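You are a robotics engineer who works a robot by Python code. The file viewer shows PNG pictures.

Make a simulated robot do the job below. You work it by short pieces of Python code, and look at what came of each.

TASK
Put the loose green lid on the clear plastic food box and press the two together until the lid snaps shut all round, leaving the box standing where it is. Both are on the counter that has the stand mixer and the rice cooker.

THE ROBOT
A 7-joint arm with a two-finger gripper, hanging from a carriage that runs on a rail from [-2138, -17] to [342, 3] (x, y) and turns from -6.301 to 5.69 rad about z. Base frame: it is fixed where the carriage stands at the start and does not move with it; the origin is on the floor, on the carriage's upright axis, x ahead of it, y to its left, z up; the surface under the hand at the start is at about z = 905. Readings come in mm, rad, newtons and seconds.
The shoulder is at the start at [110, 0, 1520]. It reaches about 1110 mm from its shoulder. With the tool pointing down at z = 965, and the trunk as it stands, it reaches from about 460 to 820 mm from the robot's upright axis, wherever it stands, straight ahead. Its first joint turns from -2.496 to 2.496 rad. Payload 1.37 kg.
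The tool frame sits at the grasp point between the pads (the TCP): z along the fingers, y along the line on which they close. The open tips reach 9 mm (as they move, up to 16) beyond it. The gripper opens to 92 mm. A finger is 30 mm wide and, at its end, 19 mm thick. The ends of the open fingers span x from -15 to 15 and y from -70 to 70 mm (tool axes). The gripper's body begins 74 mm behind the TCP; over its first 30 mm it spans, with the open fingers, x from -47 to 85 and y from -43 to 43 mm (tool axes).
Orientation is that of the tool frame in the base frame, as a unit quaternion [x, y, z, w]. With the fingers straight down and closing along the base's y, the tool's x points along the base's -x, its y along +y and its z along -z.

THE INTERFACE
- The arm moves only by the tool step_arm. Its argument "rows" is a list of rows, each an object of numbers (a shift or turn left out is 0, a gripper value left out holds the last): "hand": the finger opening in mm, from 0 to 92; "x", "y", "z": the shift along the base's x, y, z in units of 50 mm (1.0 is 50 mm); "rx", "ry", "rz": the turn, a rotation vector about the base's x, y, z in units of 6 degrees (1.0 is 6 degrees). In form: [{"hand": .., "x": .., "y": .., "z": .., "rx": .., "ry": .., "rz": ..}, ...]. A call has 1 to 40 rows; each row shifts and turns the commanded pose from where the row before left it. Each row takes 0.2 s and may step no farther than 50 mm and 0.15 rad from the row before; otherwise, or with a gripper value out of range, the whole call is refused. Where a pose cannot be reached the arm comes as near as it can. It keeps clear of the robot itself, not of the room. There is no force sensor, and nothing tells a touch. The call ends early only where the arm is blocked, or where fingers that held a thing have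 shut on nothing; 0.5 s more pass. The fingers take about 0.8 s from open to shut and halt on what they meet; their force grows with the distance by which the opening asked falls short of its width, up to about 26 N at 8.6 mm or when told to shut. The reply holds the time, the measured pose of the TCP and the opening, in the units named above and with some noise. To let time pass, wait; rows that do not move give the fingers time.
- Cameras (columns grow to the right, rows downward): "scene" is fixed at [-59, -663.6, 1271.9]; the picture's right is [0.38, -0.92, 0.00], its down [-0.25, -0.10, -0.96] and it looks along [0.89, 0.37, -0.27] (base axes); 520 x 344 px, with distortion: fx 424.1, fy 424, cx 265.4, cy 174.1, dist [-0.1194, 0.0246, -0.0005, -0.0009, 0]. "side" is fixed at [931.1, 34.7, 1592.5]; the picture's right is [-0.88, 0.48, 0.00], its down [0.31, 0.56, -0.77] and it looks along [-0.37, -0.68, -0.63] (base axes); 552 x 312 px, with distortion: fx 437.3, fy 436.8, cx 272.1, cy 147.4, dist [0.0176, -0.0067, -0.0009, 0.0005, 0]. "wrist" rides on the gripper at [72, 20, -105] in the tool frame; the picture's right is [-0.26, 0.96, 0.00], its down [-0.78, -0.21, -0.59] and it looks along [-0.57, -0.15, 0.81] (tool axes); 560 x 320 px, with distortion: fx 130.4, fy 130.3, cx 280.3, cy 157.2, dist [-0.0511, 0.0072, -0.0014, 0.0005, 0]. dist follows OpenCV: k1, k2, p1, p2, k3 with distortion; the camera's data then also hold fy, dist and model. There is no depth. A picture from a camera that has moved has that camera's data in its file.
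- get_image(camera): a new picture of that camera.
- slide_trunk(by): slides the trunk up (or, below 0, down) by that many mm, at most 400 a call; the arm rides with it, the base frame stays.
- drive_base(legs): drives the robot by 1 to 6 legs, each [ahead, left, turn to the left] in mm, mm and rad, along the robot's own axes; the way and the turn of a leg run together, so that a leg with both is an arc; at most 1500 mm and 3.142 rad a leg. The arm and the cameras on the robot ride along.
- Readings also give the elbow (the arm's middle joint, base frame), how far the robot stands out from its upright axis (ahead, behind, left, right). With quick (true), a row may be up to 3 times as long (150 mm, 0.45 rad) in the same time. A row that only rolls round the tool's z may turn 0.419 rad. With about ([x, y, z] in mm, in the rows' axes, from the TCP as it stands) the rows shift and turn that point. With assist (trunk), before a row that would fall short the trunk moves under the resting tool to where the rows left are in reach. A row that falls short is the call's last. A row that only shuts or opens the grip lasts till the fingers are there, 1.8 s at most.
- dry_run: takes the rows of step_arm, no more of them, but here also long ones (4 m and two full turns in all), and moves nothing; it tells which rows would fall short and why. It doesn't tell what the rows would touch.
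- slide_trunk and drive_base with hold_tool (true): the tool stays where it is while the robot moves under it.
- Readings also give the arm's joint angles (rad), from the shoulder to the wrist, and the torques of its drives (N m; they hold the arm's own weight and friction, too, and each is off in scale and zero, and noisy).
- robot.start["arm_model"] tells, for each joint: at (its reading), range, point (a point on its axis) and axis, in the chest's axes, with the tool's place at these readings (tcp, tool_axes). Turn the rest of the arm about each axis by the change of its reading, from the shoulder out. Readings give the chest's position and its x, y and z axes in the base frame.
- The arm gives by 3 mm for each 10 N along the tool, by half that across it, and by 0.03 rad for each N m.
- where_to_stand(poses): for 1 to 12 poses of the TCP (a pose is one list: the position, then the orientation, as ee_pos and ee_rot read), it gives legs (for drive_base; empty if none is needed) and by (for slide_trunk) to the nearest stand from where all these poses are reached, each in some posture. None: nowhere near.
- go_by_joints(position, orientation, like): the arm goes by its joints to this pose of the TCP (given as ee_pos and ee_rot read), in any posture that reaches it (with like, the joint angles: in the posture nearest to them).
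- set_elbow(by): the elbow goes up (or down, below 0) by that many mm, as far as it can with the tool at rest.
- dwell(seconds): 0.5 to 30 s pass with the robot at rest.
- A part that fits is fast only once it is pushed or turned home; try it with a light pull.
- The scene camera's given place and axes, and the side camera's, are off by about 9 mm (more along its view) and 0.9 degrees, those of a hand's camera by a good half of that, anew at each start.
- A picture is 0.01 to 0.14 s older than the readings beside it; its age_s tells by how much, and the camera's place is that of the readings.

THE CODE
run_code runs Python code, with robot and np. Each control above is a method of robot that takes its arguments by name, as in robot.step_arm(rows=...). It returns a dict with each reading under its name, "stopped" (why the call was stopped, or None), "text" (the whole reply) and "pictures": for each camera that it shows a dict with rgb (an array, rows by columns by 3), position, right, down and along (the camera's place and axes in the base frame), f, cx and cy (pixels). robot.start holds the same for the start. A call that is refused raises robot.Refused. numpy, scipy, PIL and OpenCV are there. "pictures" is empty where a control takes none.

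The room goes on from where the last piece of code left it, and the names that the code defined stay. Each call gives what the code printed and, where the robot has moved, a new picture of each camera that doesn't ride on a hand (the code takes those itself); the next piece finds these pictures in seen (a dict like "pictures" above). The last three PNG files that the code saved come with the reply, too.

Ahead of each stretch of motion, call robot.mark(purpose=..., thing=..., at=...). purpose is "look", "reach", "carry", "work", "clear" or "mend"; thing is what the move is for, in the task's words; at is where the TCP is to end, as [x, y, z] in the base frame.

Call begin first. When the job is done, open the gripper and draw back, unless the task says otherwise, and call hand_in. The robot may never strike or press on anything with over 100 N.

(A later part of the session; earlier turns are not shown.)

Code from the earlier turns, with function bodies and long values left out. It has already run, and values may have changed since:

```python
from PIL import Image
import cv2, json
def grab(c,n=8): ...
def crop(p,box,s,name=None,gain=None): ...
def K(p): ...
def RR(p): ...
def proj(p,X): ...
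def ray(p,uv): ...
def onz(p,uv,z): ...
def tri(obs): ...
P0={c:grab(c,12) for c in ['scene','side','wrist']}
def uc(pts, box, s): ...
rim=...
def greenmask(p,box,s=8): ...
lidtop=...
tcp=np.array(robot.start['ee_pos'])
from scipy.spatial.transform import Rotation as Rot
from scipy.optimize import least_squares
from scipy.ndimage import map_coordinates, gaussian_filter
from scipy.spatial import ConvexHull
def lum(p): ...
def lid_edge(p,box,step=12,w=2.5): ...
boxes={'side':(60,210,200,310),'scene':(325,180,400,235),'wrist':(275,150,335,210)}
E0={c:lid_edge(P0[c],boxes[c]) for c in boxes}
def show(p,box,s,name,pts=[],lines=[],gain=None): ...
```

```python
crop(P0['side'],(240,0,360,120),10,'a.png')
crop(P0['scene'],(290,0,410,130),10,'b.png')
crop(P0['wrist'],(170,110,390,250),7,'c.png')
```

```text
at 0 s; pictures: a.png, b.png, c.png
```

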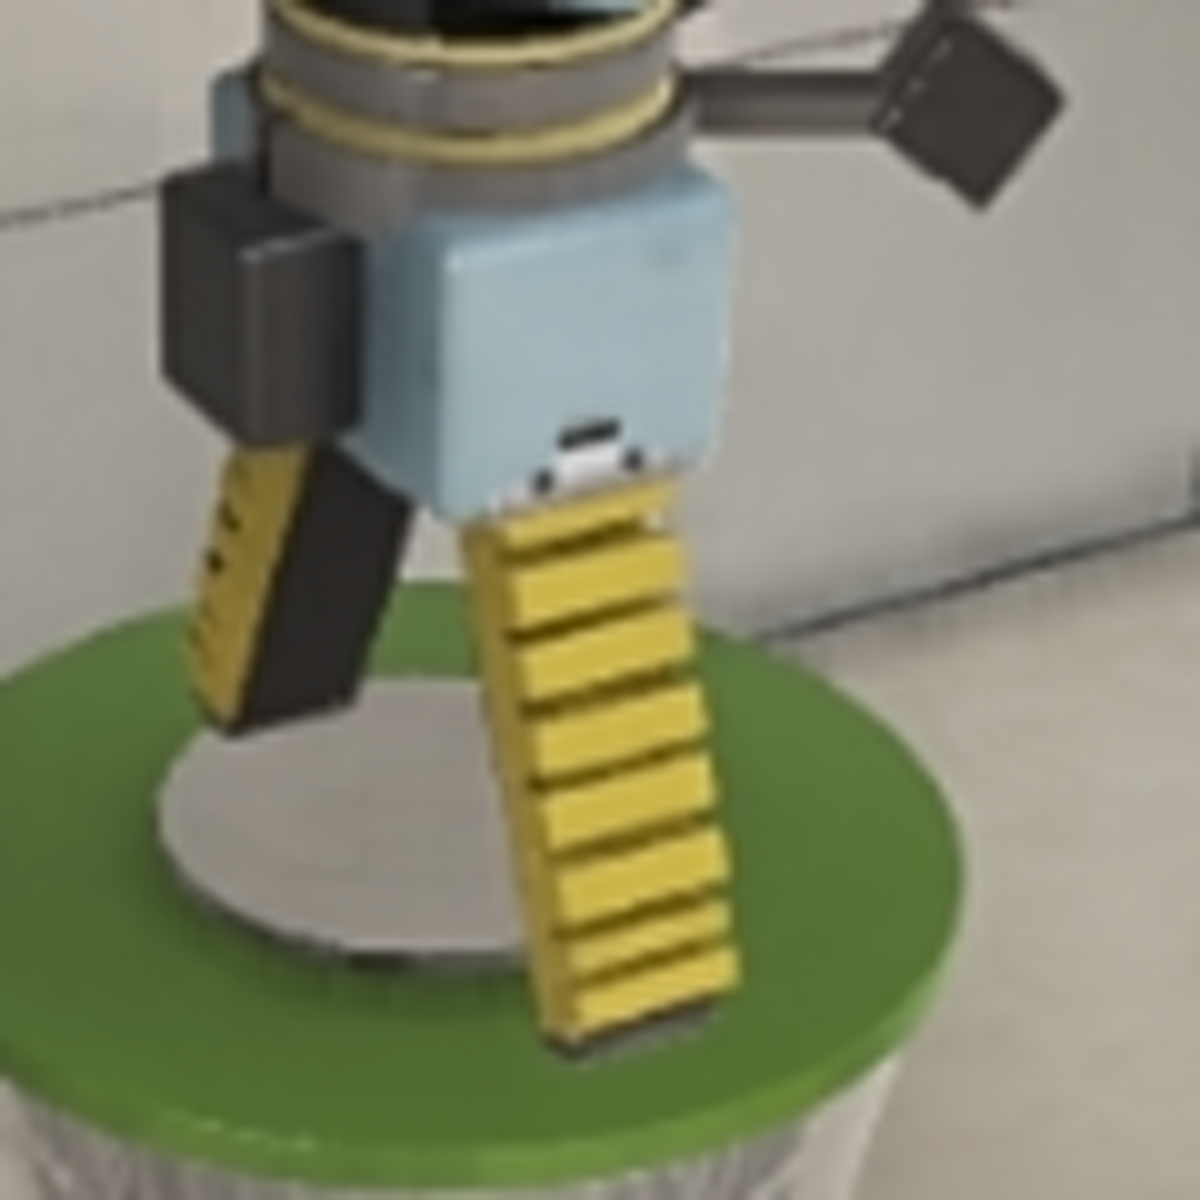

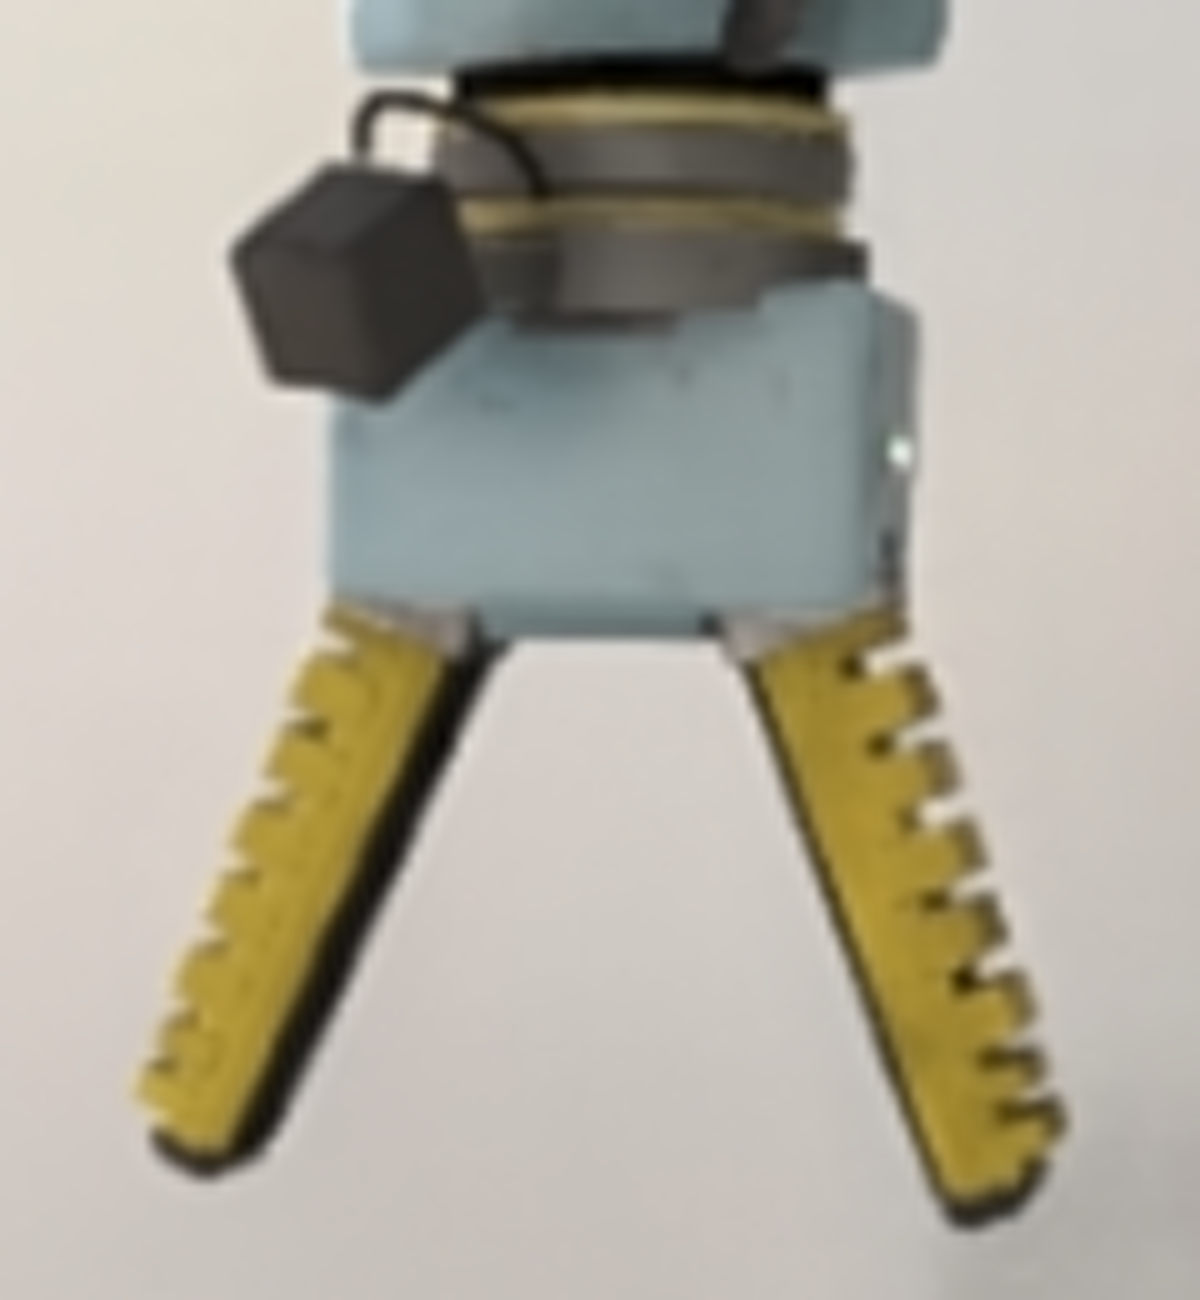

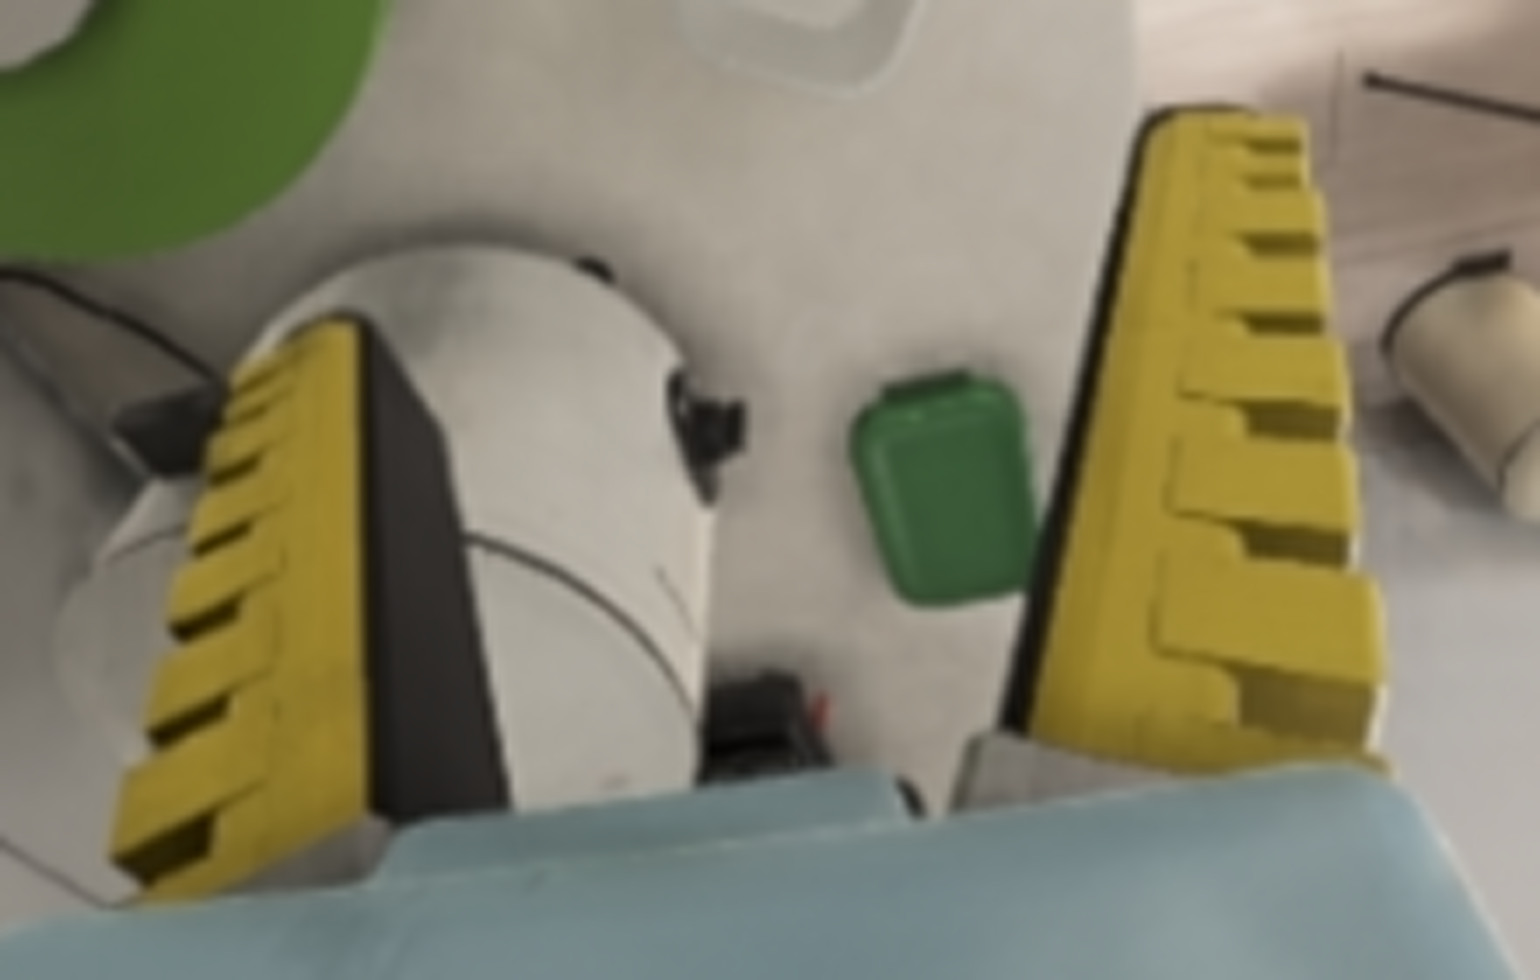

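```python
def rrect(L,W,r,n=10):
    out=[]
    for k,(sx,sy) in enumerate([(1,1),(-1,1),(-1,-1),(1,-1)]):
        a=np.linspace(k*np.pi/2,(k+1)*np.pi/2,n)
        out.append(np.c_[sx*(L/2-r)+r*np.cos(a),sy*(W/2-r)+r*np.sin(a)])
    res=[]
    for k in range(4):
        res.append(out[k]); a=out[k][-1]; b=out[(k+1)%4][0]
        res.append(a+(b-a)*np.linspace(0,1,10)[1:-1,None])
    return np.vstack(res)
def place(xy,z,cx,cy,yaw):
    c,s=np.cos(yaw),np.sin(yaw); xy=np.atleast_2d(xy)
    return np.c_[cx+c*xy[:,0]-s*xy[:,1],cy+s*xy[:,0]+c*xy[:,1],np.zeros(len(xy))+z]
def corr(p,d):
    q=dict(p); R=RR(p); q['position']=p['position']+d[:3]@R
    R2=Rot.from_rotvec(np.radians(d[3:6])).as_matrix().T@R
    q['right'],q['down'],q['along']=R2; return q
def sdist(pts,poly):
    a=poly;b=np.roll(poly,-1,0);ab=b-a
    t=np.clip(((pts[:,None]-a)*ab).sum(2)/np.maximum((ab*ab).sum(1),1e-12),0,1)
    v=pts[:,None]-(a+t[...,None]*ab);d=np.linalg.norm(v,axis=2);k=d.argmin(1);i=np.arange(len(pts))
    sg=np.sign(((pts-poly.mean(0))*v[i,k]).sum(1))
    return d[i,k]*sg
def hull(uv): return uv[ConvexHull(uv).vertices]
def lidpts(l):
    cx,cy,yaw,L,W,r,zb,zt=l
    return np.vstack([place(rrect(L,W,r),zb,cx,cy,yaw),place(rrect(L,W,r),zt-1.5,cx,cy,yaw),place(rrect(L-3,W-3,r-1.5),zt,cx,cy,yaw)])
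def tocrop(uv,box,s): return (uv-np.array(box[:2])+.5)*s-.5
EL={}
q=tocrop(E0['side'],boxes['side'],10); m=~(((q[:,0]>1120)&(q[:,1]<490))|((q[:,0]<250)&(q[:,1]>700)))
EL['side']=np.vstack([E0['side'][m],uc([(340,885),(410,875),(500,838),(600,797),(700,752),(900,668),(1000,622),(1140,545)],boxes['side'],10)])
q=tocrop(E0['scene'],boxes['scene'],16); m=~((q[:,1]>630)|((q[:,0]<240)&(q[:,1]>440)&(q[:,1]<515)))
EL['scene']=np.vstack([E0['scene'][m],uc([(760,690),(830,672),(875,620),(910,510)],boxes['scene'],16)])
q=tocrop(E0['wrist'],boxes['wrist'],16); m=~(((q[:,1]<275)&(q[:,0]<560))|((q[:,0]>670)&(q[:,1]>515)))
EL['wrist']=E0['wrist'][m]
tabs=[('scene',(-1,1),uc([318,703],(325,180),16)),('scene',(-1,-1),uc([668,746],(325,180),16)),('wrist',(-1,1),uc([538,200],(275,150),16)),('wrist',(-1,-1),uc([335,238],(275,150),16)),('side',(-1,1),uc([1186,468],(60,210),10)),('side',(1,1),uc([236,866],(60,210),10))]
# counter front edge points (bright line)
def ridge(p,a,b,n=12,w=4):
    a=np.array(a,float);b=np.array(b,float);t=(b-a)/np.linalg.norm(b-a);nn=np.array([t[1],-t[0]]);L=lum(p);ts=np.arange(-w,w,.05);o=[]
    for f in np.linspace(0,1,n):
        q=a+(b-a)*f+ts[:,None]*nn;v=map_coordinates(L,[q[:,1],q[:,0]],order=3);o.append(q[np.argmax(np.abs(np.gradient(v)))])
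    return np.array(o)
# finger tip lowest corners (x sign,y sign) in base
tips=[('side',(1,-1),uc([230,740],(240,0),10)),('side',(-1,-1),uc([352,708],(240,0),10)),
('scene',(-1,1),uc([205,1180],(290,0),10)),('scene',(-1,-1),uc([965,1230],(290,0),10)),
('wrist',(-1,-1),uc([352,311],(170,110),7)),('wrist',(-1,1),uc([1165,106],(170,110),7))]
outer=[('side',(1,1),uc([585,1030],(240,0),10)),('side',(-1,1),uc([742,980],(240,0),10)),('scene',(-1,1),uc([133,1100],(290,0),10)),('scene',(1,-1),uc([1068,1125],(290,0),10)),('wrist',(-1,1),uc([1305,120],(170,110),7))]
cams=['scene','side','wrist']
def unpack(x):
    return dict(zip(cams,x[:18].reshape(3,6))),x[18:26],x[26:33],x[33:36],x[36:40]
def res(x,v=False):
    D,l,b,t,f=unpack(x); C={c:corr(P0[c],D[c]) for c in cams}; R={}
    R['prior']=np.r_[D['scene']/[5,5,8,.55,.55,.55],D['side']/[5,5,8,.55,.55,.55],D['wrist']/[3,3,4,.33,.33,.33],(t[2]-905)/2,(f[1]-9)/.7,(f[2]-70)/.7]
    for c in cams:
        R['lid'+c]=sdist(EL[c],hull(proj(C[c],lidpts(l))))/.6
        R['box'+c]=sdist(rim[c],hull(proj(C[c],np.vstack([place(rrect(*b[3:6]),b[6]-dz,*b[:3]) for dz in (0,2)]))))/.7
    R['tab']=np.concatenate([proj(C[c],place([s[0]*(l[3]/2+t[0]),s[1]*t[1]],t[2],*l[:3]))[0]-uv for c,s,uv in tabs])/.7
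    R['tip']=np.concatenate([proj(C[c],tcp+[s[0]*15,s[1]*f[0],-f[1]])[0]-uv for c,s,uv in tips])/1.2
    R['out']=np.concatenate([proj(C[c],tcp+[s[0]*15,s[1]*f[2],-f[3]])[0]-uv for c,s,uv in outer])/1.2
    if v: return R
    return np.concatenate(list(R.values()))
x0=np.r_[np.zeros(18),930,-520,0,168,97,22,911,927, 575,-503,np.radians(-32),162,91,20,968, 2,24,905, 55,9,70,0]
s=least_squares(res,x0,x_scale='jac',loss='soft_l1');X0=s.x
np.set_printoptions(precision=2,suppress=True,linewidth=160)
sd=np.sqrt(np.diag(np.linalg.inv(s.jac.T@s.jac)))
for a,b in zip(unpack(s.x),unpack(sd)):print(a,'\n   +-',b)
print(np.degrees(s.x[[20,28]]))
for k,v in res(s.x,True).items():print(k,np.sqrt(np.mean(v**2)), v if len(v)<14 else '')
```

```text
{'scene': array([-2.29,  2.68, -2.8 ,  0.16,  0.27, -0.18]), 'side': array([-2.79,  2.  ,  1.96, -0.3 ,  0.26, -0.47]), 'wrist': array([ 0.25, -1.07,  2.66,  0.12,  0.33, -0.04])} 
   +- {'scene': array([3.34, 2.89, 4.72, 0.22, 0.27, 0.27]), 'side': array([4.16, 4.14, 5.49, 0.28, 0.3 , 0.24]), 'wrist': array([1.18, 1.1 , 1.72, 0.23, 0.32, 0.26])}
[ 927.78 -513.48    0.01  169.39   96.28   29.61  913.97  932.1 ] 
   +- [2.86 2.16 0.01 1.3  0.88 1.02 1.93 2.  ]
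[ 574.41 -501.68   -0.55  161.15   89.1    24.56  963.63] 
   +- [1.37 1.27 0.01 1.47 1.22 1.96 1.61]
[  0.72  25.36 905.68] 
   +- [0.86 0.88 1.78]
[58.95  8.91 70.3  -3.85] 
   +- [0.93 0.68 0.64 1.44]
[  0.55 -31.65]
prior 0.4811828347526226 
lidscene 0.2280893501349905 
boxscene 0.878317446164368 [ 2.16 -0.06 -1.05  0.15  0.07  0.8   0.92  0.01 -0.21  0.63]
lidside 0.24600012884821382 
boxside 0.24965806422034376 
lidwrist 0.4772140097672067 
boxwrist 0.6333784657174375 
tab 0.4482068607213338 [-0.21  0.02  0.11  0.56 -0.46 -0.52 -1.12  0.16 -0.25 -0.32  0.13 -0.3 ]
tip 0.5029127849076096 [-1.07  0.08  0.67 -0.44 -0.25  0.01 -0.19 -0.13  0.13 -1.05  0.1  -0.08]
out 0.27562232611559406 [ 0.1   0.1   0.02  0.28  0.17 -0.38 -0.14  0.03 -0.46  0.5 ]
at 0 s; pictures: none, as the robot has not moved
```

```python
D,l,b,t,f=unpack(X0); C={c:corr(P0[c],D[c]) for c in cams}
def rectify(p,O,ex,ey,xr,yr,s,grid=10,gain=None):
    u=np.arange(xr[0],xr[1],1/s);v=np.arange(yr[0],yr[1],1/s)
    U,V=np.meshgrid(u,v);X=np.array(O)+U.reshape(-1,1)*np.array(ex)+V.reshape(-1,1)*np.array(ey)
    Xc=(X-p['position'])@RR(p).T;x=Xc[:,0]/Xc[:,2];y=Xc[:,1]/Xc[:,2];r2=x*x+y*y;k1,k2,p1,p2,k3=p['dist']
    ff=1+k1*r2+k2*r2**2;xd=x*ff+2*p1*x*y+p2*(r2+2*x*x);yd=y*ff+p1*(r2+2*y*y)+2*p2*x*y
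    a=cv2.remap(np.asarray(p['rgb'],np.float32),(xd*p['f']+p['cx']).reshape(U.shape).astype(np.float32),(yd*p['fy']+p['cy']).reshape(U.shape).astype(np.float32),cv2.INTER_CUBIC)
    if gain:a=(a-gain[0])/(gain[1]-gain[0])*255
    a=np.clip(a,0,255).astype(np.uint8).copy()
    if grid:
        o=a.copy()
        for g in np.arange(np.ceil(xr[0]/grid)*grid,xr[1],grid):
            i=int(round((g-xr[0])*s));cv2.line(o,(i,0),(i,a.shape[0]),(255,0,0),1);cv2.putText(o,str(int(g)),(i+2,12),0,.4,(0,0,255),1)
        for g in np.arange(np.ceil(yr[0]/grid)*grid,yr[1],grid):
            i=int(round((g-yr[0])*s));cv2.line(o,(0,i),(a.shape[1],i),(255,0,0),1);cv2.putText(o,str(int(g)),(2,i-2),0,.4,(0,0,255),1)
        a=cv2.addWeighted(a,.4,o,.6,0)
    return a
Image.fromarray(rectify(C['scene'],tcp+[-15,0,0],[0,1,0],[0,0,-1],(-80,80),(-90,20),9)).save('a.png')
Image.fromarray(rectify(C['wrist'],tcp+[-15,0,0],[0,1,0],[0,0,-1],(-80,80),(-90,20),9)).save('b.png')
```

```text
at 0 s; pictures: a.png, b.png
```

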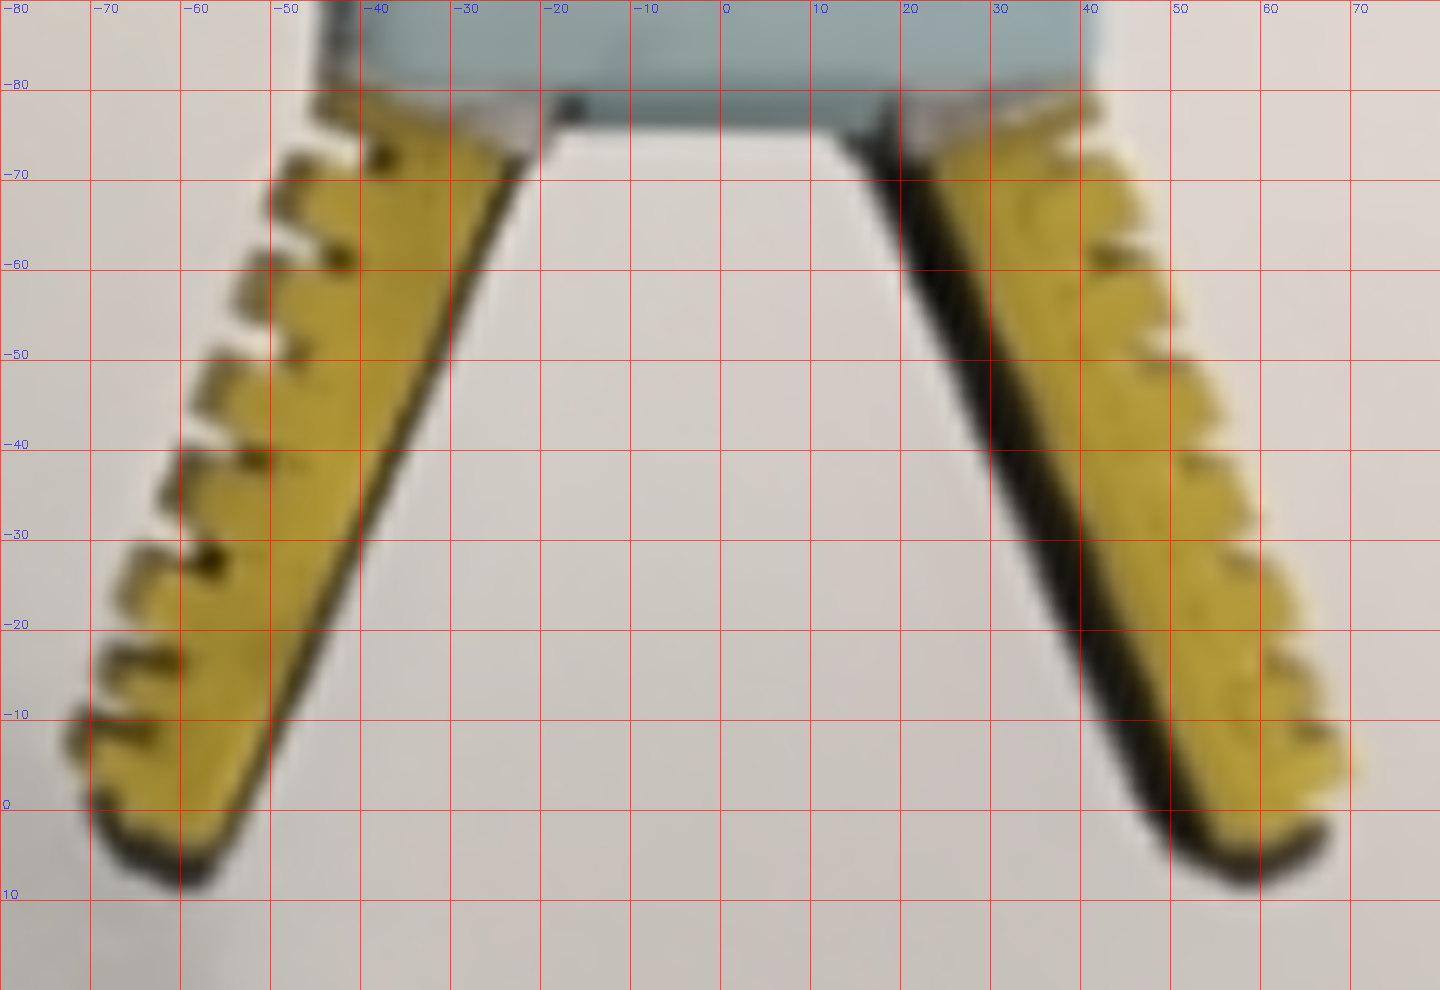

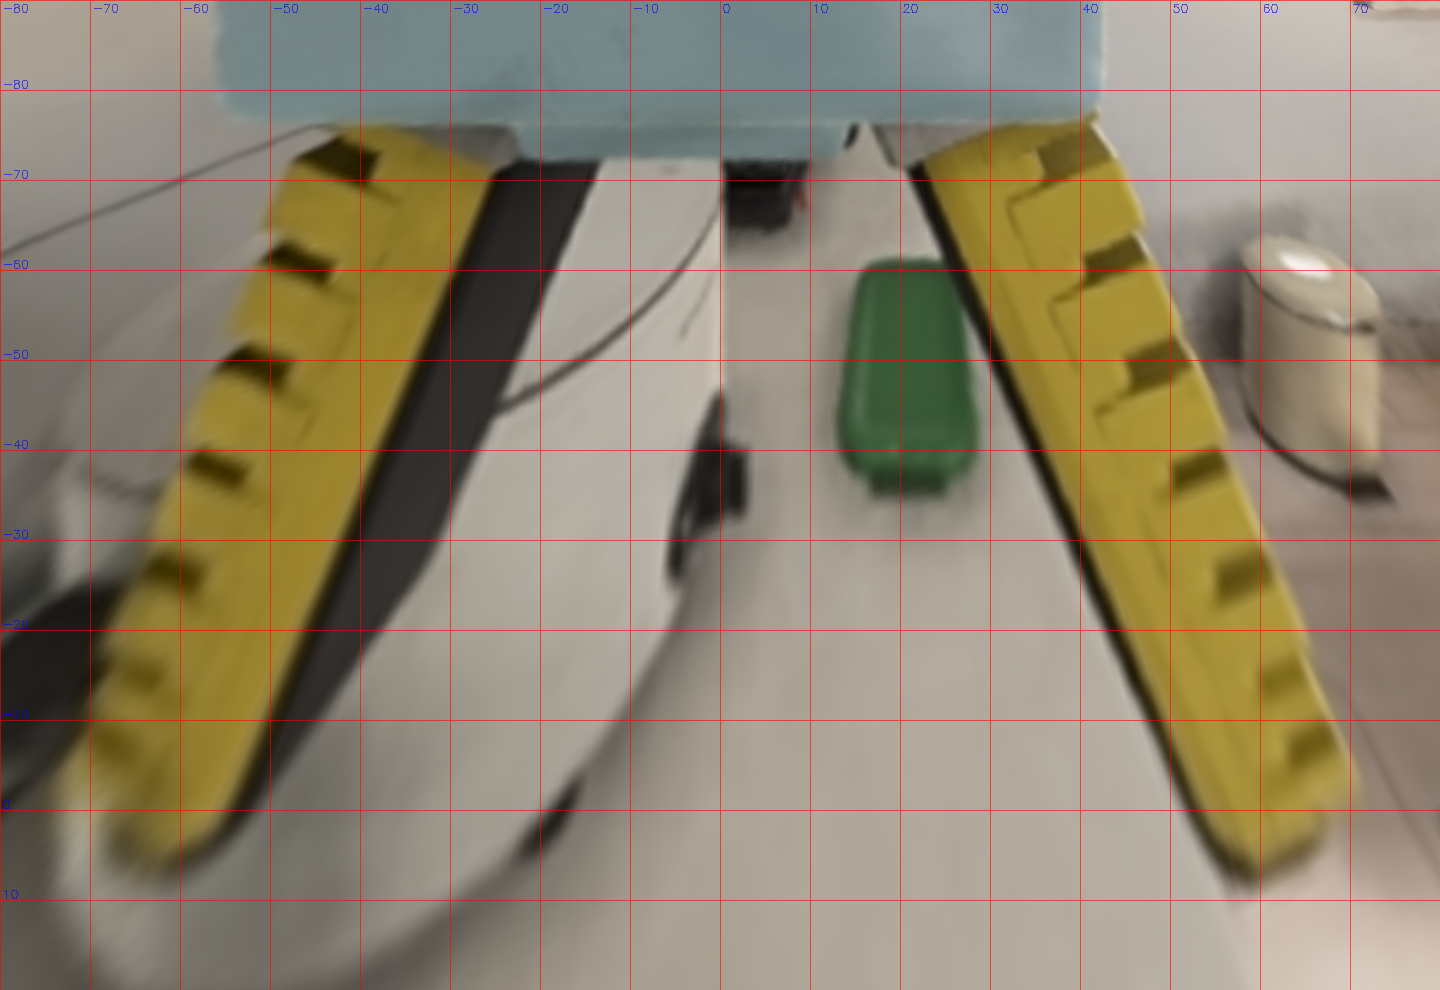

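```python
Rdown=Rot.from_quat([0,1,0,0])
def ori(yaw): return Rot.from_euler('z',yaw,degrees=True)*Rdown
def pose(p,yaw): return [float(v) for v in list(p)+list(ori(yaw).as_quat())]
poses=[pose([928,-513,1000],.5),pose([928,-513,922],.5),pose([574,-502,1020],-31.6),pose([574,-502,945],-31.6)]
print(robot.where_to_stand(poses=poses)['text'])
print(robot.where_to_stand(poses=poses+[pose([574,-502,1100],-31.6),pose([515,-465,955],-31.6)])['text'])
print(robot.dry_run(rows=[{'x':(928-594)/50,'y':.4,'z':(1000-1189)/50},{'z':-1.5}])['text'])
AM=robot.start['arm_model']
def fk(q,chest=np.zeros(3),full=False):
    R=np.eye(3);t=np.zeros(3);pts=[];axs=[]
    for i in range(7):
        a=np.array(AM['axis'][i]);p=np.array(AM['point'][i])
        pts.append(R@p+t+chest);axs.append(R@a)
        Ri=Rot.from_rotvec(a*(q[i]-AM['at'][i])).as_matrix()
        t=R@(p-Ri@p)+t;R=R@Ri
    P=R@np.array(AM['tcp'])+t+chest;Rt=R@np.array(AM['tool_axes']).T
    return (P,Rt,np.array(pts),np.array(axs)) if full else (P,Rt)
rg=np.array(AM['range'])
def ik(p,yaw,chest,q0=None):
    q0=np.clip(AM['at'] if q0 is None else q0,rg[:,0]+1e-3,rg[:,1]-1e-3)
    def r(q):
        P,R=fk(q,np.array(chest));return np.r_[P-p,300*(Rot.from_matrix(R)*ori(yaw).inv()).as_rotvec(),q[2]*1,q[4]*.5]
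    s=least_squares(r,q0,bounds=(rg[:,0],rg[:,1]));return s.x,np.linalg.norm(s.fun[:6])
for bx in [200,260,320]:
  for dz in [0,-80,-160,-240]:
    print(bx,dz)
    for p,y in [([928,-513,1000],.5),([928,-513,922],.5),([574,-502,1060],-31.6),([574,-502,945],-31.6)]:
        q,e=ik(np.array(p,float),y,[bx,2,1436+dz]);print('   ',q,round(e,1))
```

```text
legs: None
by: None
legs: None
by: None
would fall short: row 1, 2 (row 1: the arm can't take that pose from this posture; short by 369.0 mm and 0.0 rad; no clear posture reaches the last pose from here; with assist the robot looks for a place from which the rows are in reach)
200 0
    [ 0.69  0.42  0.    0.15  0.   -0.58 -0.7 ] 75.2
    [ 0.69  0.39  0.    0.15  0.   -0.54 -0.7 ] 91.4
    [ 1.09  0.6   0.   -0.22  0.   -0.31 -0.54] 0.0
    [ 1.09  0.51 -0.   -0.18  0.   -0.27 -0.54] 0.0
200 -80
    [ 0.69  0.46  0.    0.15  0.   -0.63 -0.7 ] 66.1
    [ 0.69  0.42  0.    0.15  0.   -0.58 -0.7 ] 74.9
    [ 1.09  0.65 -0.   -0.21  0.   -0.37 -0.54] 13.2
    [ 1.09  0.57  0.   -0.21  0.   -0.29 -0.54] 0.0
200 -160
    [ 0.69  0.5   0.    0.15  0.   -0.67 -0.7 ] 64.7
    [ 0.69  0.46  0.    0.15  0.   -0.63 -0.7 ] 66.0
    [ 0.12  0.65  0.63  0.07 -0.38 -0.65 -0.95] 4.4
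    [ 1.09  0.63  0.   -0.22  0.   -0.33 -0.54] 0.0
200 -240
    [ 0.69  0.55  0.    0.14  0.   -0.68 -0.7 ] 71.4
    [ 0.69  0.5   0.    0.15  0.   -0.67 -0.7 ] 64.8
    [ 0.12  0.65  0.6   0.11 -0.44 -0.68 -0.97] 46.7
    [ 0.15  0.65  0.63  0.03 -0.36 -0.59 -0.91] 2.9
260 0
    [ 0.74  0.42  0.    0.15  0.   -0.6  -0.75] 38.5
    [ 0.74  0.38  0.    0.15  0.   -0.55 -0.75] 55.3
    [ 1.19  0.61  0.   -0.25  0.   -0.27 -0.63] 0.0
    [ 1.19  0.51 -0.   -0.21  0.   -0.24 -0.63] 0.0
260 -80
    [ 0.74  0.46  0.    0.15  0.   -0.65 -0.75] 29.3
    [ 0.74  0.42  0.    0.15  0.   -0.6  -0.75] 38.2
    [ 1.19  0.65 -0.   -0.24  0.   -0.34 -0.63] 25.1
    [ 1.19  0.58  0.   -0.24  0.   -0.26 -0.63] 0.0
260 -160
    [ 0.74  0.51  0.    0.14  0.   -0.68 -0.75] 28.1
    [ 0.74  0.46  0.    0.15  0.   -0.65 -0.75] 29.1
    [ 0.21  0.65  0.63  0.07 -0.4  -0.66 -1.05] 24.2
    [ 1.19  0.64  0.   -0.26  0.   -0.3  -0.63] 0.0
260 -240
    [ 0.74  0.56  0.    0.11 -0.   -0.68 -0.75] 36.9
    [ 0.74  0.51  0.    0.14  0.   -0.68 -0.75] 28.2
    [ 0.15  0.65  0.63  0.11 -0.47 -0.68 -1.08] 57.5
    [ 0.24  0.65  0.63  0.02 -0.38 -0.6  -1.01] 22.7
320 0
    [ 0.8   0.42  0.    0.15  0.   -0.62 -0.81] 3.9
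    [ 0.8   0.38  0.    0.15  0.   -0.57 -0.81] 21.2
    [ 1.29  0.61  0.   -0.27  0.   -0.25 -0.74] 0.0
    [ 1.29  0.52 -0.   -0.23  0.   -0.21 -0.74] 0.0
320 -80
    [ 0.8   0.5  -0.    0.08  0.   -0.6  -0.81] 0.0
    [ 0.8   0.42  0.    0.15  0.   -0.62 -0.81] 3.6
    [ 1.29  0.65 -0.   -0.26  0.   -0.31 -0.74] 33.0
    [ 1.29  0.58  0.   -0.27  0.   -0.23 -0.74] 0.0
320 -160
    [ 0.8   0.54  0.    0.07  0.   -0.63 -0.81] 0.0
    [ 0.8   0.5  -0.    0.08  0.   -0.6  -0.81] 0.0
    [ 0.31  0.65  0.63  0.07 -0.42 -0.67 -1.16] 39.6
    [ 1.29  0.65 -0.   -0.28  0.   -0.27 -0.74] 1.1
320 -240
    [ 0.8   0.58  0.    0.08 -0.   -0.68 -0.81] 5.7
    [ 0.8   0.54  0.    0.07  0.   -0.64 -0.81] 0.0
    [ 0.25  0.65  0.63  0.11 -0.5  -0.68 -1.19] 68.8
    [ 1.29  0.65 -0.   -0.21  0.   -0.4  -0.74] 70.5
at 0 s; pictures: scene, side
```

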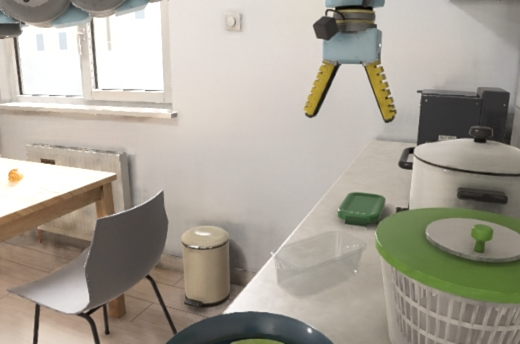

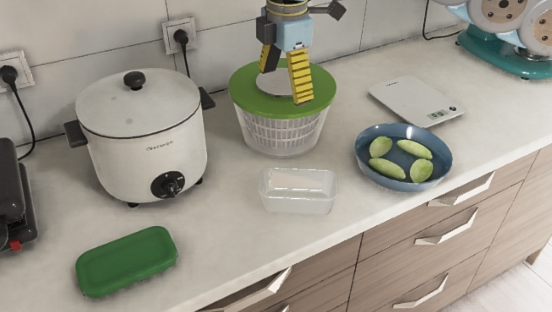

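```python
for ps in [poses[:2],poses[2:],[poses[1],poses[3]],[poses[0],poses[1],pose([574,-502,1000],-31.6),poses[3]]]:
    print(robot.where_to_stand(poses=ps)['text'])
def ikb(p,yaw,bx,h,dz,q0=None):
    Rh=Rot.from_euler('z',h)
    pl=Rh.inv().apply(np.array(p,float)-[bx,2,1436+dz])
    return ik(pl,yaw-np.degrees(h),[0,0,0],q0)
out=[]
for bx in [280,300,320,338]:
 for h in [0,-.2,-.4,-.6]:
  for dz in [40,20,0,-20,-40,-60,-80]:
    ms=[];es=[]
    for p,y in [([928,-513,1000],.5),([928,-513,920],.5),([574,-502,1020],-31.6),([574,-502,945],-31.6)]:
        q,e=ikb(p,y,bx,h,dz);ms.append(q);es.append(e)
    if max(es)<.5: print(bx,h,dz,ms[1],ms[2])
```

```text
legs: [[338.5, 2.6, 0.0]]
by: -300.0
legs: []
by: -200.0
legs: [[338.5, 2.6, 0.0], [0.0, 0.0, -0.262]]
by: 0.0
legs: None
by: None
320 -0.2 -60 [ 0.58  0.43 -0.    0.09  0.   -0.56 -0.79] [ 0.93  0.63  0.12 -0.3  -0.12 -0.23 -0.72]
320 -0.4 -20 [ 0.35  0.41 -0.    0.11  0.   -0.55 -0.76] [ 0.58  0.6   0.24 -0.3  -0.19 -0.2  -0.74]
320 -0.4 -40 [ 0.35  0.43 -0.    0.07  0.   -0.53 -0.76] [ 0.54  0.62  0.27 -0.3  -0.25 -0.22 -0.71]
320 -0.4 -60 [ 0.35  0.46 -0.    0.04  0.   -0.52 -0.76] [ 0.51  0.64  0.29 -0.3  -0.31 -0.24 -0.68]
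320 -0.6 0 [ 0.12  0.39 -0.    0.12  0.   -0.55 -0.73] [ 0.96  0.59 -0.31 -0.3   0.21 -0.19 -0.58]
320 -0.6 -20 [ 0.12  0.42 -0.    0.07  0.   -0.52 -0.73] [ 1.    0.61 -0.34 -0.3   0.29 -0.2  -0.63]
320 -0.6 -40 [ 0.12  0.44 -0.    0.05  0.   -0.51 -0.73] [ 1.03  0.63 -0.36 -0.3   0.35 -0.22 -0.67]
338 0 -60 [ 0.82  0.38 -0.    0.2   0.   -0.65 -0.83] [ 1.33  0.63  0.   -0.28  0.   -0.25 -0.77]
338 0 -80 [ 0.82  0.45 -0.    0.08  0.   -0.55 -0.83] [ 1.33  0.64  0.   -0.29  0.   -0.26 -0.77]
338 -0.2 -20 [ 0.6   0.42 -0.    0.09  0.   -0.53 -0.8 ] [ 1.02  0.6   0.08 -0.3  -0.06 -0.2  -0.77]
338 -0.2 -40 [ 0.6   0.44 -0.    0.06  0.   -0.51 -0.8 ] [ 0.94  0.62  0.15 -0.3  -0.13 -0.22 -0.77]
338 -0.2 -60 [ 0.6   0.46 -0.    0.03  0.   -0.51 -0.81] [ 0.9   0.64  0.19 -0.3  -0.18 -0.24 -0.76]
338 -0.4 20 [ 0.37  0.38 -0.    0.12  0.   -0.54 -0.78] [ 0.68  0.57  0.18 -0.3  -0.09 -0.17 -0.82]
338 -0.4 0 [ 0.37  0.41 -0.    0.07  0.   -0.5  -0.78] [ 0.62  0.59  0.24 -0.3  -0.16 -0.19 -0.8 ]
338 -0.4 -20 [ 0.37  0.44 -0.    0.04  0.   -0.49 -0.78] [ 0.57  0.61  0.28 -0.3  -0.23 -0.2  -0.77]
338 -0.4 -40 [ 0.37  0.46 -0.    0.02  0.   -0.48 -0.78] [ 0.53  0.63  0.31 -0.3  -0.29 -0.22 -0.74]
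338 -0.6 20 [ 0.14  0.4  -0.    0.08  0.   -0.5  -0.75] [ 0.99  0.57 -0.3  -0.3   0.16 -0.17 -0.57]
338 -0.6 0 [ 0.14  0.42 -0.    0.05  0.   -0.48 -0.75] [ 1.03  0.59 -0.34 -0.3   0.24 -0.19 -0.62]
338 -0.6 -20 [ 0.14  0.44 -0.    0.02  0.   -0.47 -0.75] [ 1.07  0.61 -0.37 -0.3   0.32 -0.2  -0.66]
338 -0.6 -40 [ 0.14  0.46 -0.    0.    0.   -0.47 -0.75] [ 1.11  0.64 -0.4  -0.3   0.39 -0.22 -0.71]
at 0 s; pictures: scene, side
```

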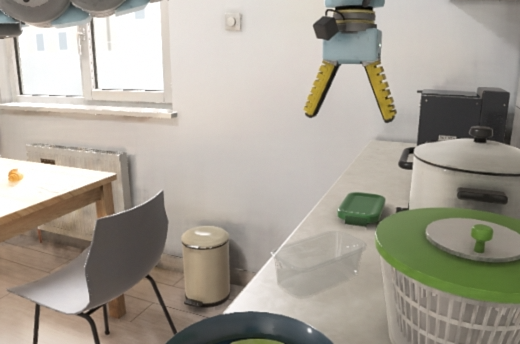

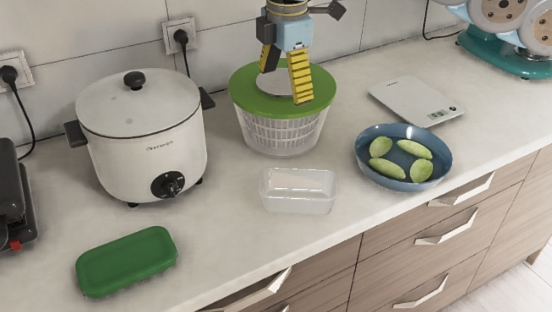

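```python
def circfit(obs,x0):
    def r(x):
        a=np.linspace(0,2*np.pi,180,endpoint=False);P=np.c_[x[0]+x[3]*np.cos(a),x[1]+x[3]*np.sin(a),a*0+x[2]]
        return np.concatenate([sdist(uc(v,(0,0),3),proj(C[c],P)) for c,v in obs.items()])
    s=least_squares(r,x0);return s.x,np.std(s.fun)
print('spinner',circfit({'wrist':[(540,0),(620,100),(670,220),(682,300),(660,380),(600,430),(520,438),(400,395),(290,310),(200,195),(130,65)],'side':[(686,255),(720,207),(770,183),(945,195),(995,230),(1008,260),(960,320),(860,345),(760,328)],'scene':[(1128,700),(1170,645),(1270,623),(1400,627),(1520,655)]},[490,-700,1060,125]))
print('cooker',circfit({'side':[(232,345),(270,393),(360,415),(470,400),(560,355),(600,300)],'scene':[(1241,460),(1300,495),(1400,515),(1540,524)]},[800,-760,1120,130]))
print(tri([(C['side'],uc([404,238],(0,0),3)),(C['scene'],uc([1442,397],(0,0),3))]))
print('toaster',onz(C['side'],uc([(110,715),(50,745),(75,495)],(0,0),3),920))
print('edge',onz(C['side'],uc([(500,930),(1000,700),(1640,410)],(0,0),3),905))
for dz in [-120,-160,-200]:
    print(dz)
    for p,y,bx in [([928,-513,1030],.5,330),([928,-513,920],.5,330),([574,-502,1030],-31.6,100),([574,-502,945],-31.6,100),([574,-502,1100],-31.6,100),([515,-465,1000],-31.6,100)]:
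        print('  ',*ikb(p,y,bx,0,dz))
```

```text
spinner (array([ 485.12, -726.82, 1051.05,  126.18]), np.float64(0.8301741659776392))
cooker (array([ 808.36, -747.53, 1091.56,  120.43]), np.float64(0.39011845494774916))
(array([ 808.71, -748.17, 1142.6 ]), [array([-0.02, -0.05]), array([-0.03,  0.05])])
toaster [[1065.94 -645.23  920.  ]
 [1100.95 -637.7   920.  ]
 [1064.38 -880.6   920.  ]]
edge [[ 895.53 -394.8   905.  ]
 [ 553.24 -396.83  905.  ]
 [-101.91 -398.74  905.  ]]
-120
   [ 0.81  0.55  0.    0.04  0.   -0.6  -0.82] 7.215573435664701e-08
   [ 0.81  0.48 -0.    0.07  0.   -0.57 -0.82] 1.0099440142040816e-07
   [ 0.94  0.64  0.   -0.15  0.   -0.44 -0.39] 3.3151743304012756e-08
   [ 0.94  0.58  0.   -0.14  0.   -0.39 -0.39] 6.33904556583479e-08
   [ 0.28  0.65  0.45  0.   -0.29 -0.6  -0.67] 0.003034759227759201
   [ 0.99  0.65 -0.   -0.24  0.   -0.33 -0.44] 2.158489598103143
-160
   [ 0.81  0.57  0.    0.05  0.   -0.63 -0.82] 6.509605170329285e-08
   [ 0.81  0.51 -0.    0.04  0.   -0.57 -0.82] 8.941344785337609e-08
   [ 0.38  0.65  0.4  -0.05 -0.26 -0.54 -0.61] 0.004348627627855162
   [ 0.94  0.61  0.   -0.15  0.   -0.41 -0.39] 4.75844081504754e-08
   [ 0.23  0.65  0.47  0.06 -0.32 -0.67 -0.72] 0.002426439871468873
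   [ 0.99  0.65 -0.   -0.2   0.   -0.39 -0.44] 34.24744561669337
-200
   [ 0.81  0.58  0.    0.07  0.   -0.67 -0.82] 6.175042526593882e-08
   [ 0.81  0.54  0.    0.04  0.   -0.59 -0.82] 7.895196723086949e-08
   [ 0.26  0.65  0.46  0.02 -0.3  -0.62 -0.68] 0.0028275001674128823
   [ 0.94  0.63  0.   -0.15  0.   -0.43 -0.39] 3.458071292031705e-08
   [ 0.27  0.65  0.43  0.07 -0.33 -0.68 -0.71] 23.790996062462618
   [ 0.04  0.65  0.63  0.04 -0.38 -0.62 -0.83] 12.990306259025699
at 0 s; pictures: none, as the robot has not moved
```

```python
robot.mark(purpose='reach',thing='green lid',at=[928,-513,923])
r=robot.drive_base(legs=[[333,0,0]]);print(r['text'])
assert not r['stopped'] and abs(r['ee_pos'][0]-927)<20 and r['ee_pos'][1]>-550
r=robot.slide_trunk(by=-100);print(r['text'])
```

```text
time: 2.4
ee_pos: [938.5, -522.1, 1190.5]
ee_rot: [-0.005, 1.0, 0.0, 0.0]
gripper_width: 91.8
joint angles: [0.827, 0.541, 0.005, 0.108, 0.0, -0.684, -0.836]
joint torques: [1.84, 22.87, -1.4, 2.81, 0.08, -0.2, -0.07]
elbow: [789.5, -357.6, 1408.3]
trunk travel left (down, up): [-352.0, 229.0]
robot x, y, heading: [341.5, 1.3, 0.013]
stands out: [662.0, 140.0, 109.0, 605.0]
chest position: [338.6, 3.3, 1435.4]
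chest axes: [[0.9999, 0.0128, 0.0], [-0.0128, 0.9999, 0.0], [0.0, 0.0, 1.0]]
time: 4.2
ee_pos: [939.4, -522.7, 1089.6]
ee_rot: [-0.005, 1.0, 0.001, -0.001]
gripper_width: 91.8
joint angles: [0.827, 0.543, 0.003, 0.103, 0.0, -0.682, -0.836]
joint torques: [1.91, 24.04, -0.85, 3.08, -0.05, -0.23, 0.07]
elbow: [788.2, -358.6, 1310.2]
trunk travel left (down, up): [-252.0, 329.0]
robot x, y, heading: [337.8, 2.7, 0.014]
stands out: [662.0, 140.0, 109.0, 605.0]
chest position: [338.9, 2.1, 1334.0]
chest axes: [[0.9999, 0.0128, 0.0], [-0.0128, 0.9999, 0.0], [0.0, 0.0, 1.0]]
at 4 s; pictures: scene, side
```

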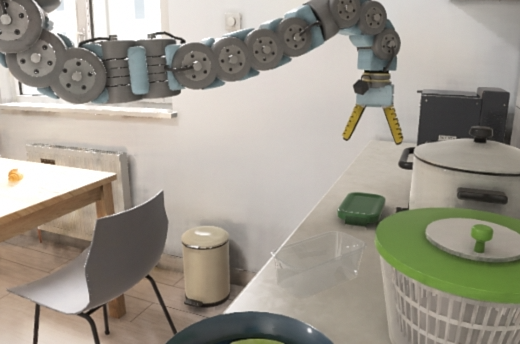

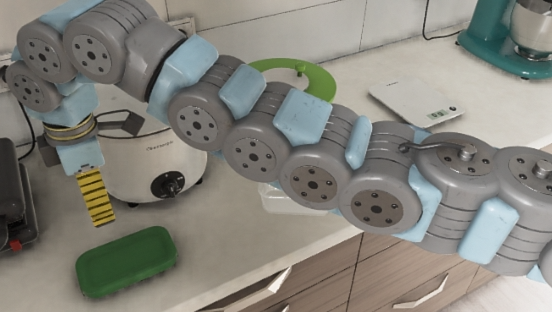

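```python
def snap(n=8,cs=cams):
    S={};pos=[];rot=[];tq=[];qq=[];w=[];rel=[];relR=[];ch=[]
    for c in cs:
        acc=[];ps=[]
        for i in range(n):
            r=robot.get_image(camera=c);p=r['pictures'][c];acc.append(p['rgb'].astype(np.float32));ps.append(p)
            if 'ee_pos' in r:
                pos.append(r['ee_pos']);rot.append(r['ee_rot']);tq.append(r['joint torques']);qq.append(r['joint angles']);w.append(r['gripper_width'])
        p=dict(p);p['rgb']=np.mean(acc,0)
        for k in ['position','right','down','along']:p[k]=np.mean([a[k] for a in ps],0)
        p['possd']=np.std([a['position'] for a in ps],0)
        S[c]=p
    if pos:
        S['pos']=np.mean(pos,0);S['rot']=Rot.from_quat(rot).mean();S['tq']=np.mean(tq,0);S['q']=np.mean(qq,0);S['w']=np.mean(w);S['possd']=np.std(pos,0)
    return S
S1=snap()
print({k:v for k,v in S1.items() if k not in cams}, S1['wrist']['position'],S1['wrist']['possd'])
print(robot.get_image(camera='wrist')['text'])
W1=corr(S1['wrist'],D['wrist'])
_=show(W1,(200,10,380,190),7,'a.png',lines=[hull(proj(W1,lidpts(l)))])
crop(S1['side'],(30,130,200,310),7,'b.png')
crop(S1['scene'],(325,60,420,235),8,'c.png')
```

```text
{} [ 868.5 -503.9 1195.7] [0. 0. 0.]
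taken
at 4 s; pictures: a.png, b.png, c.png
```

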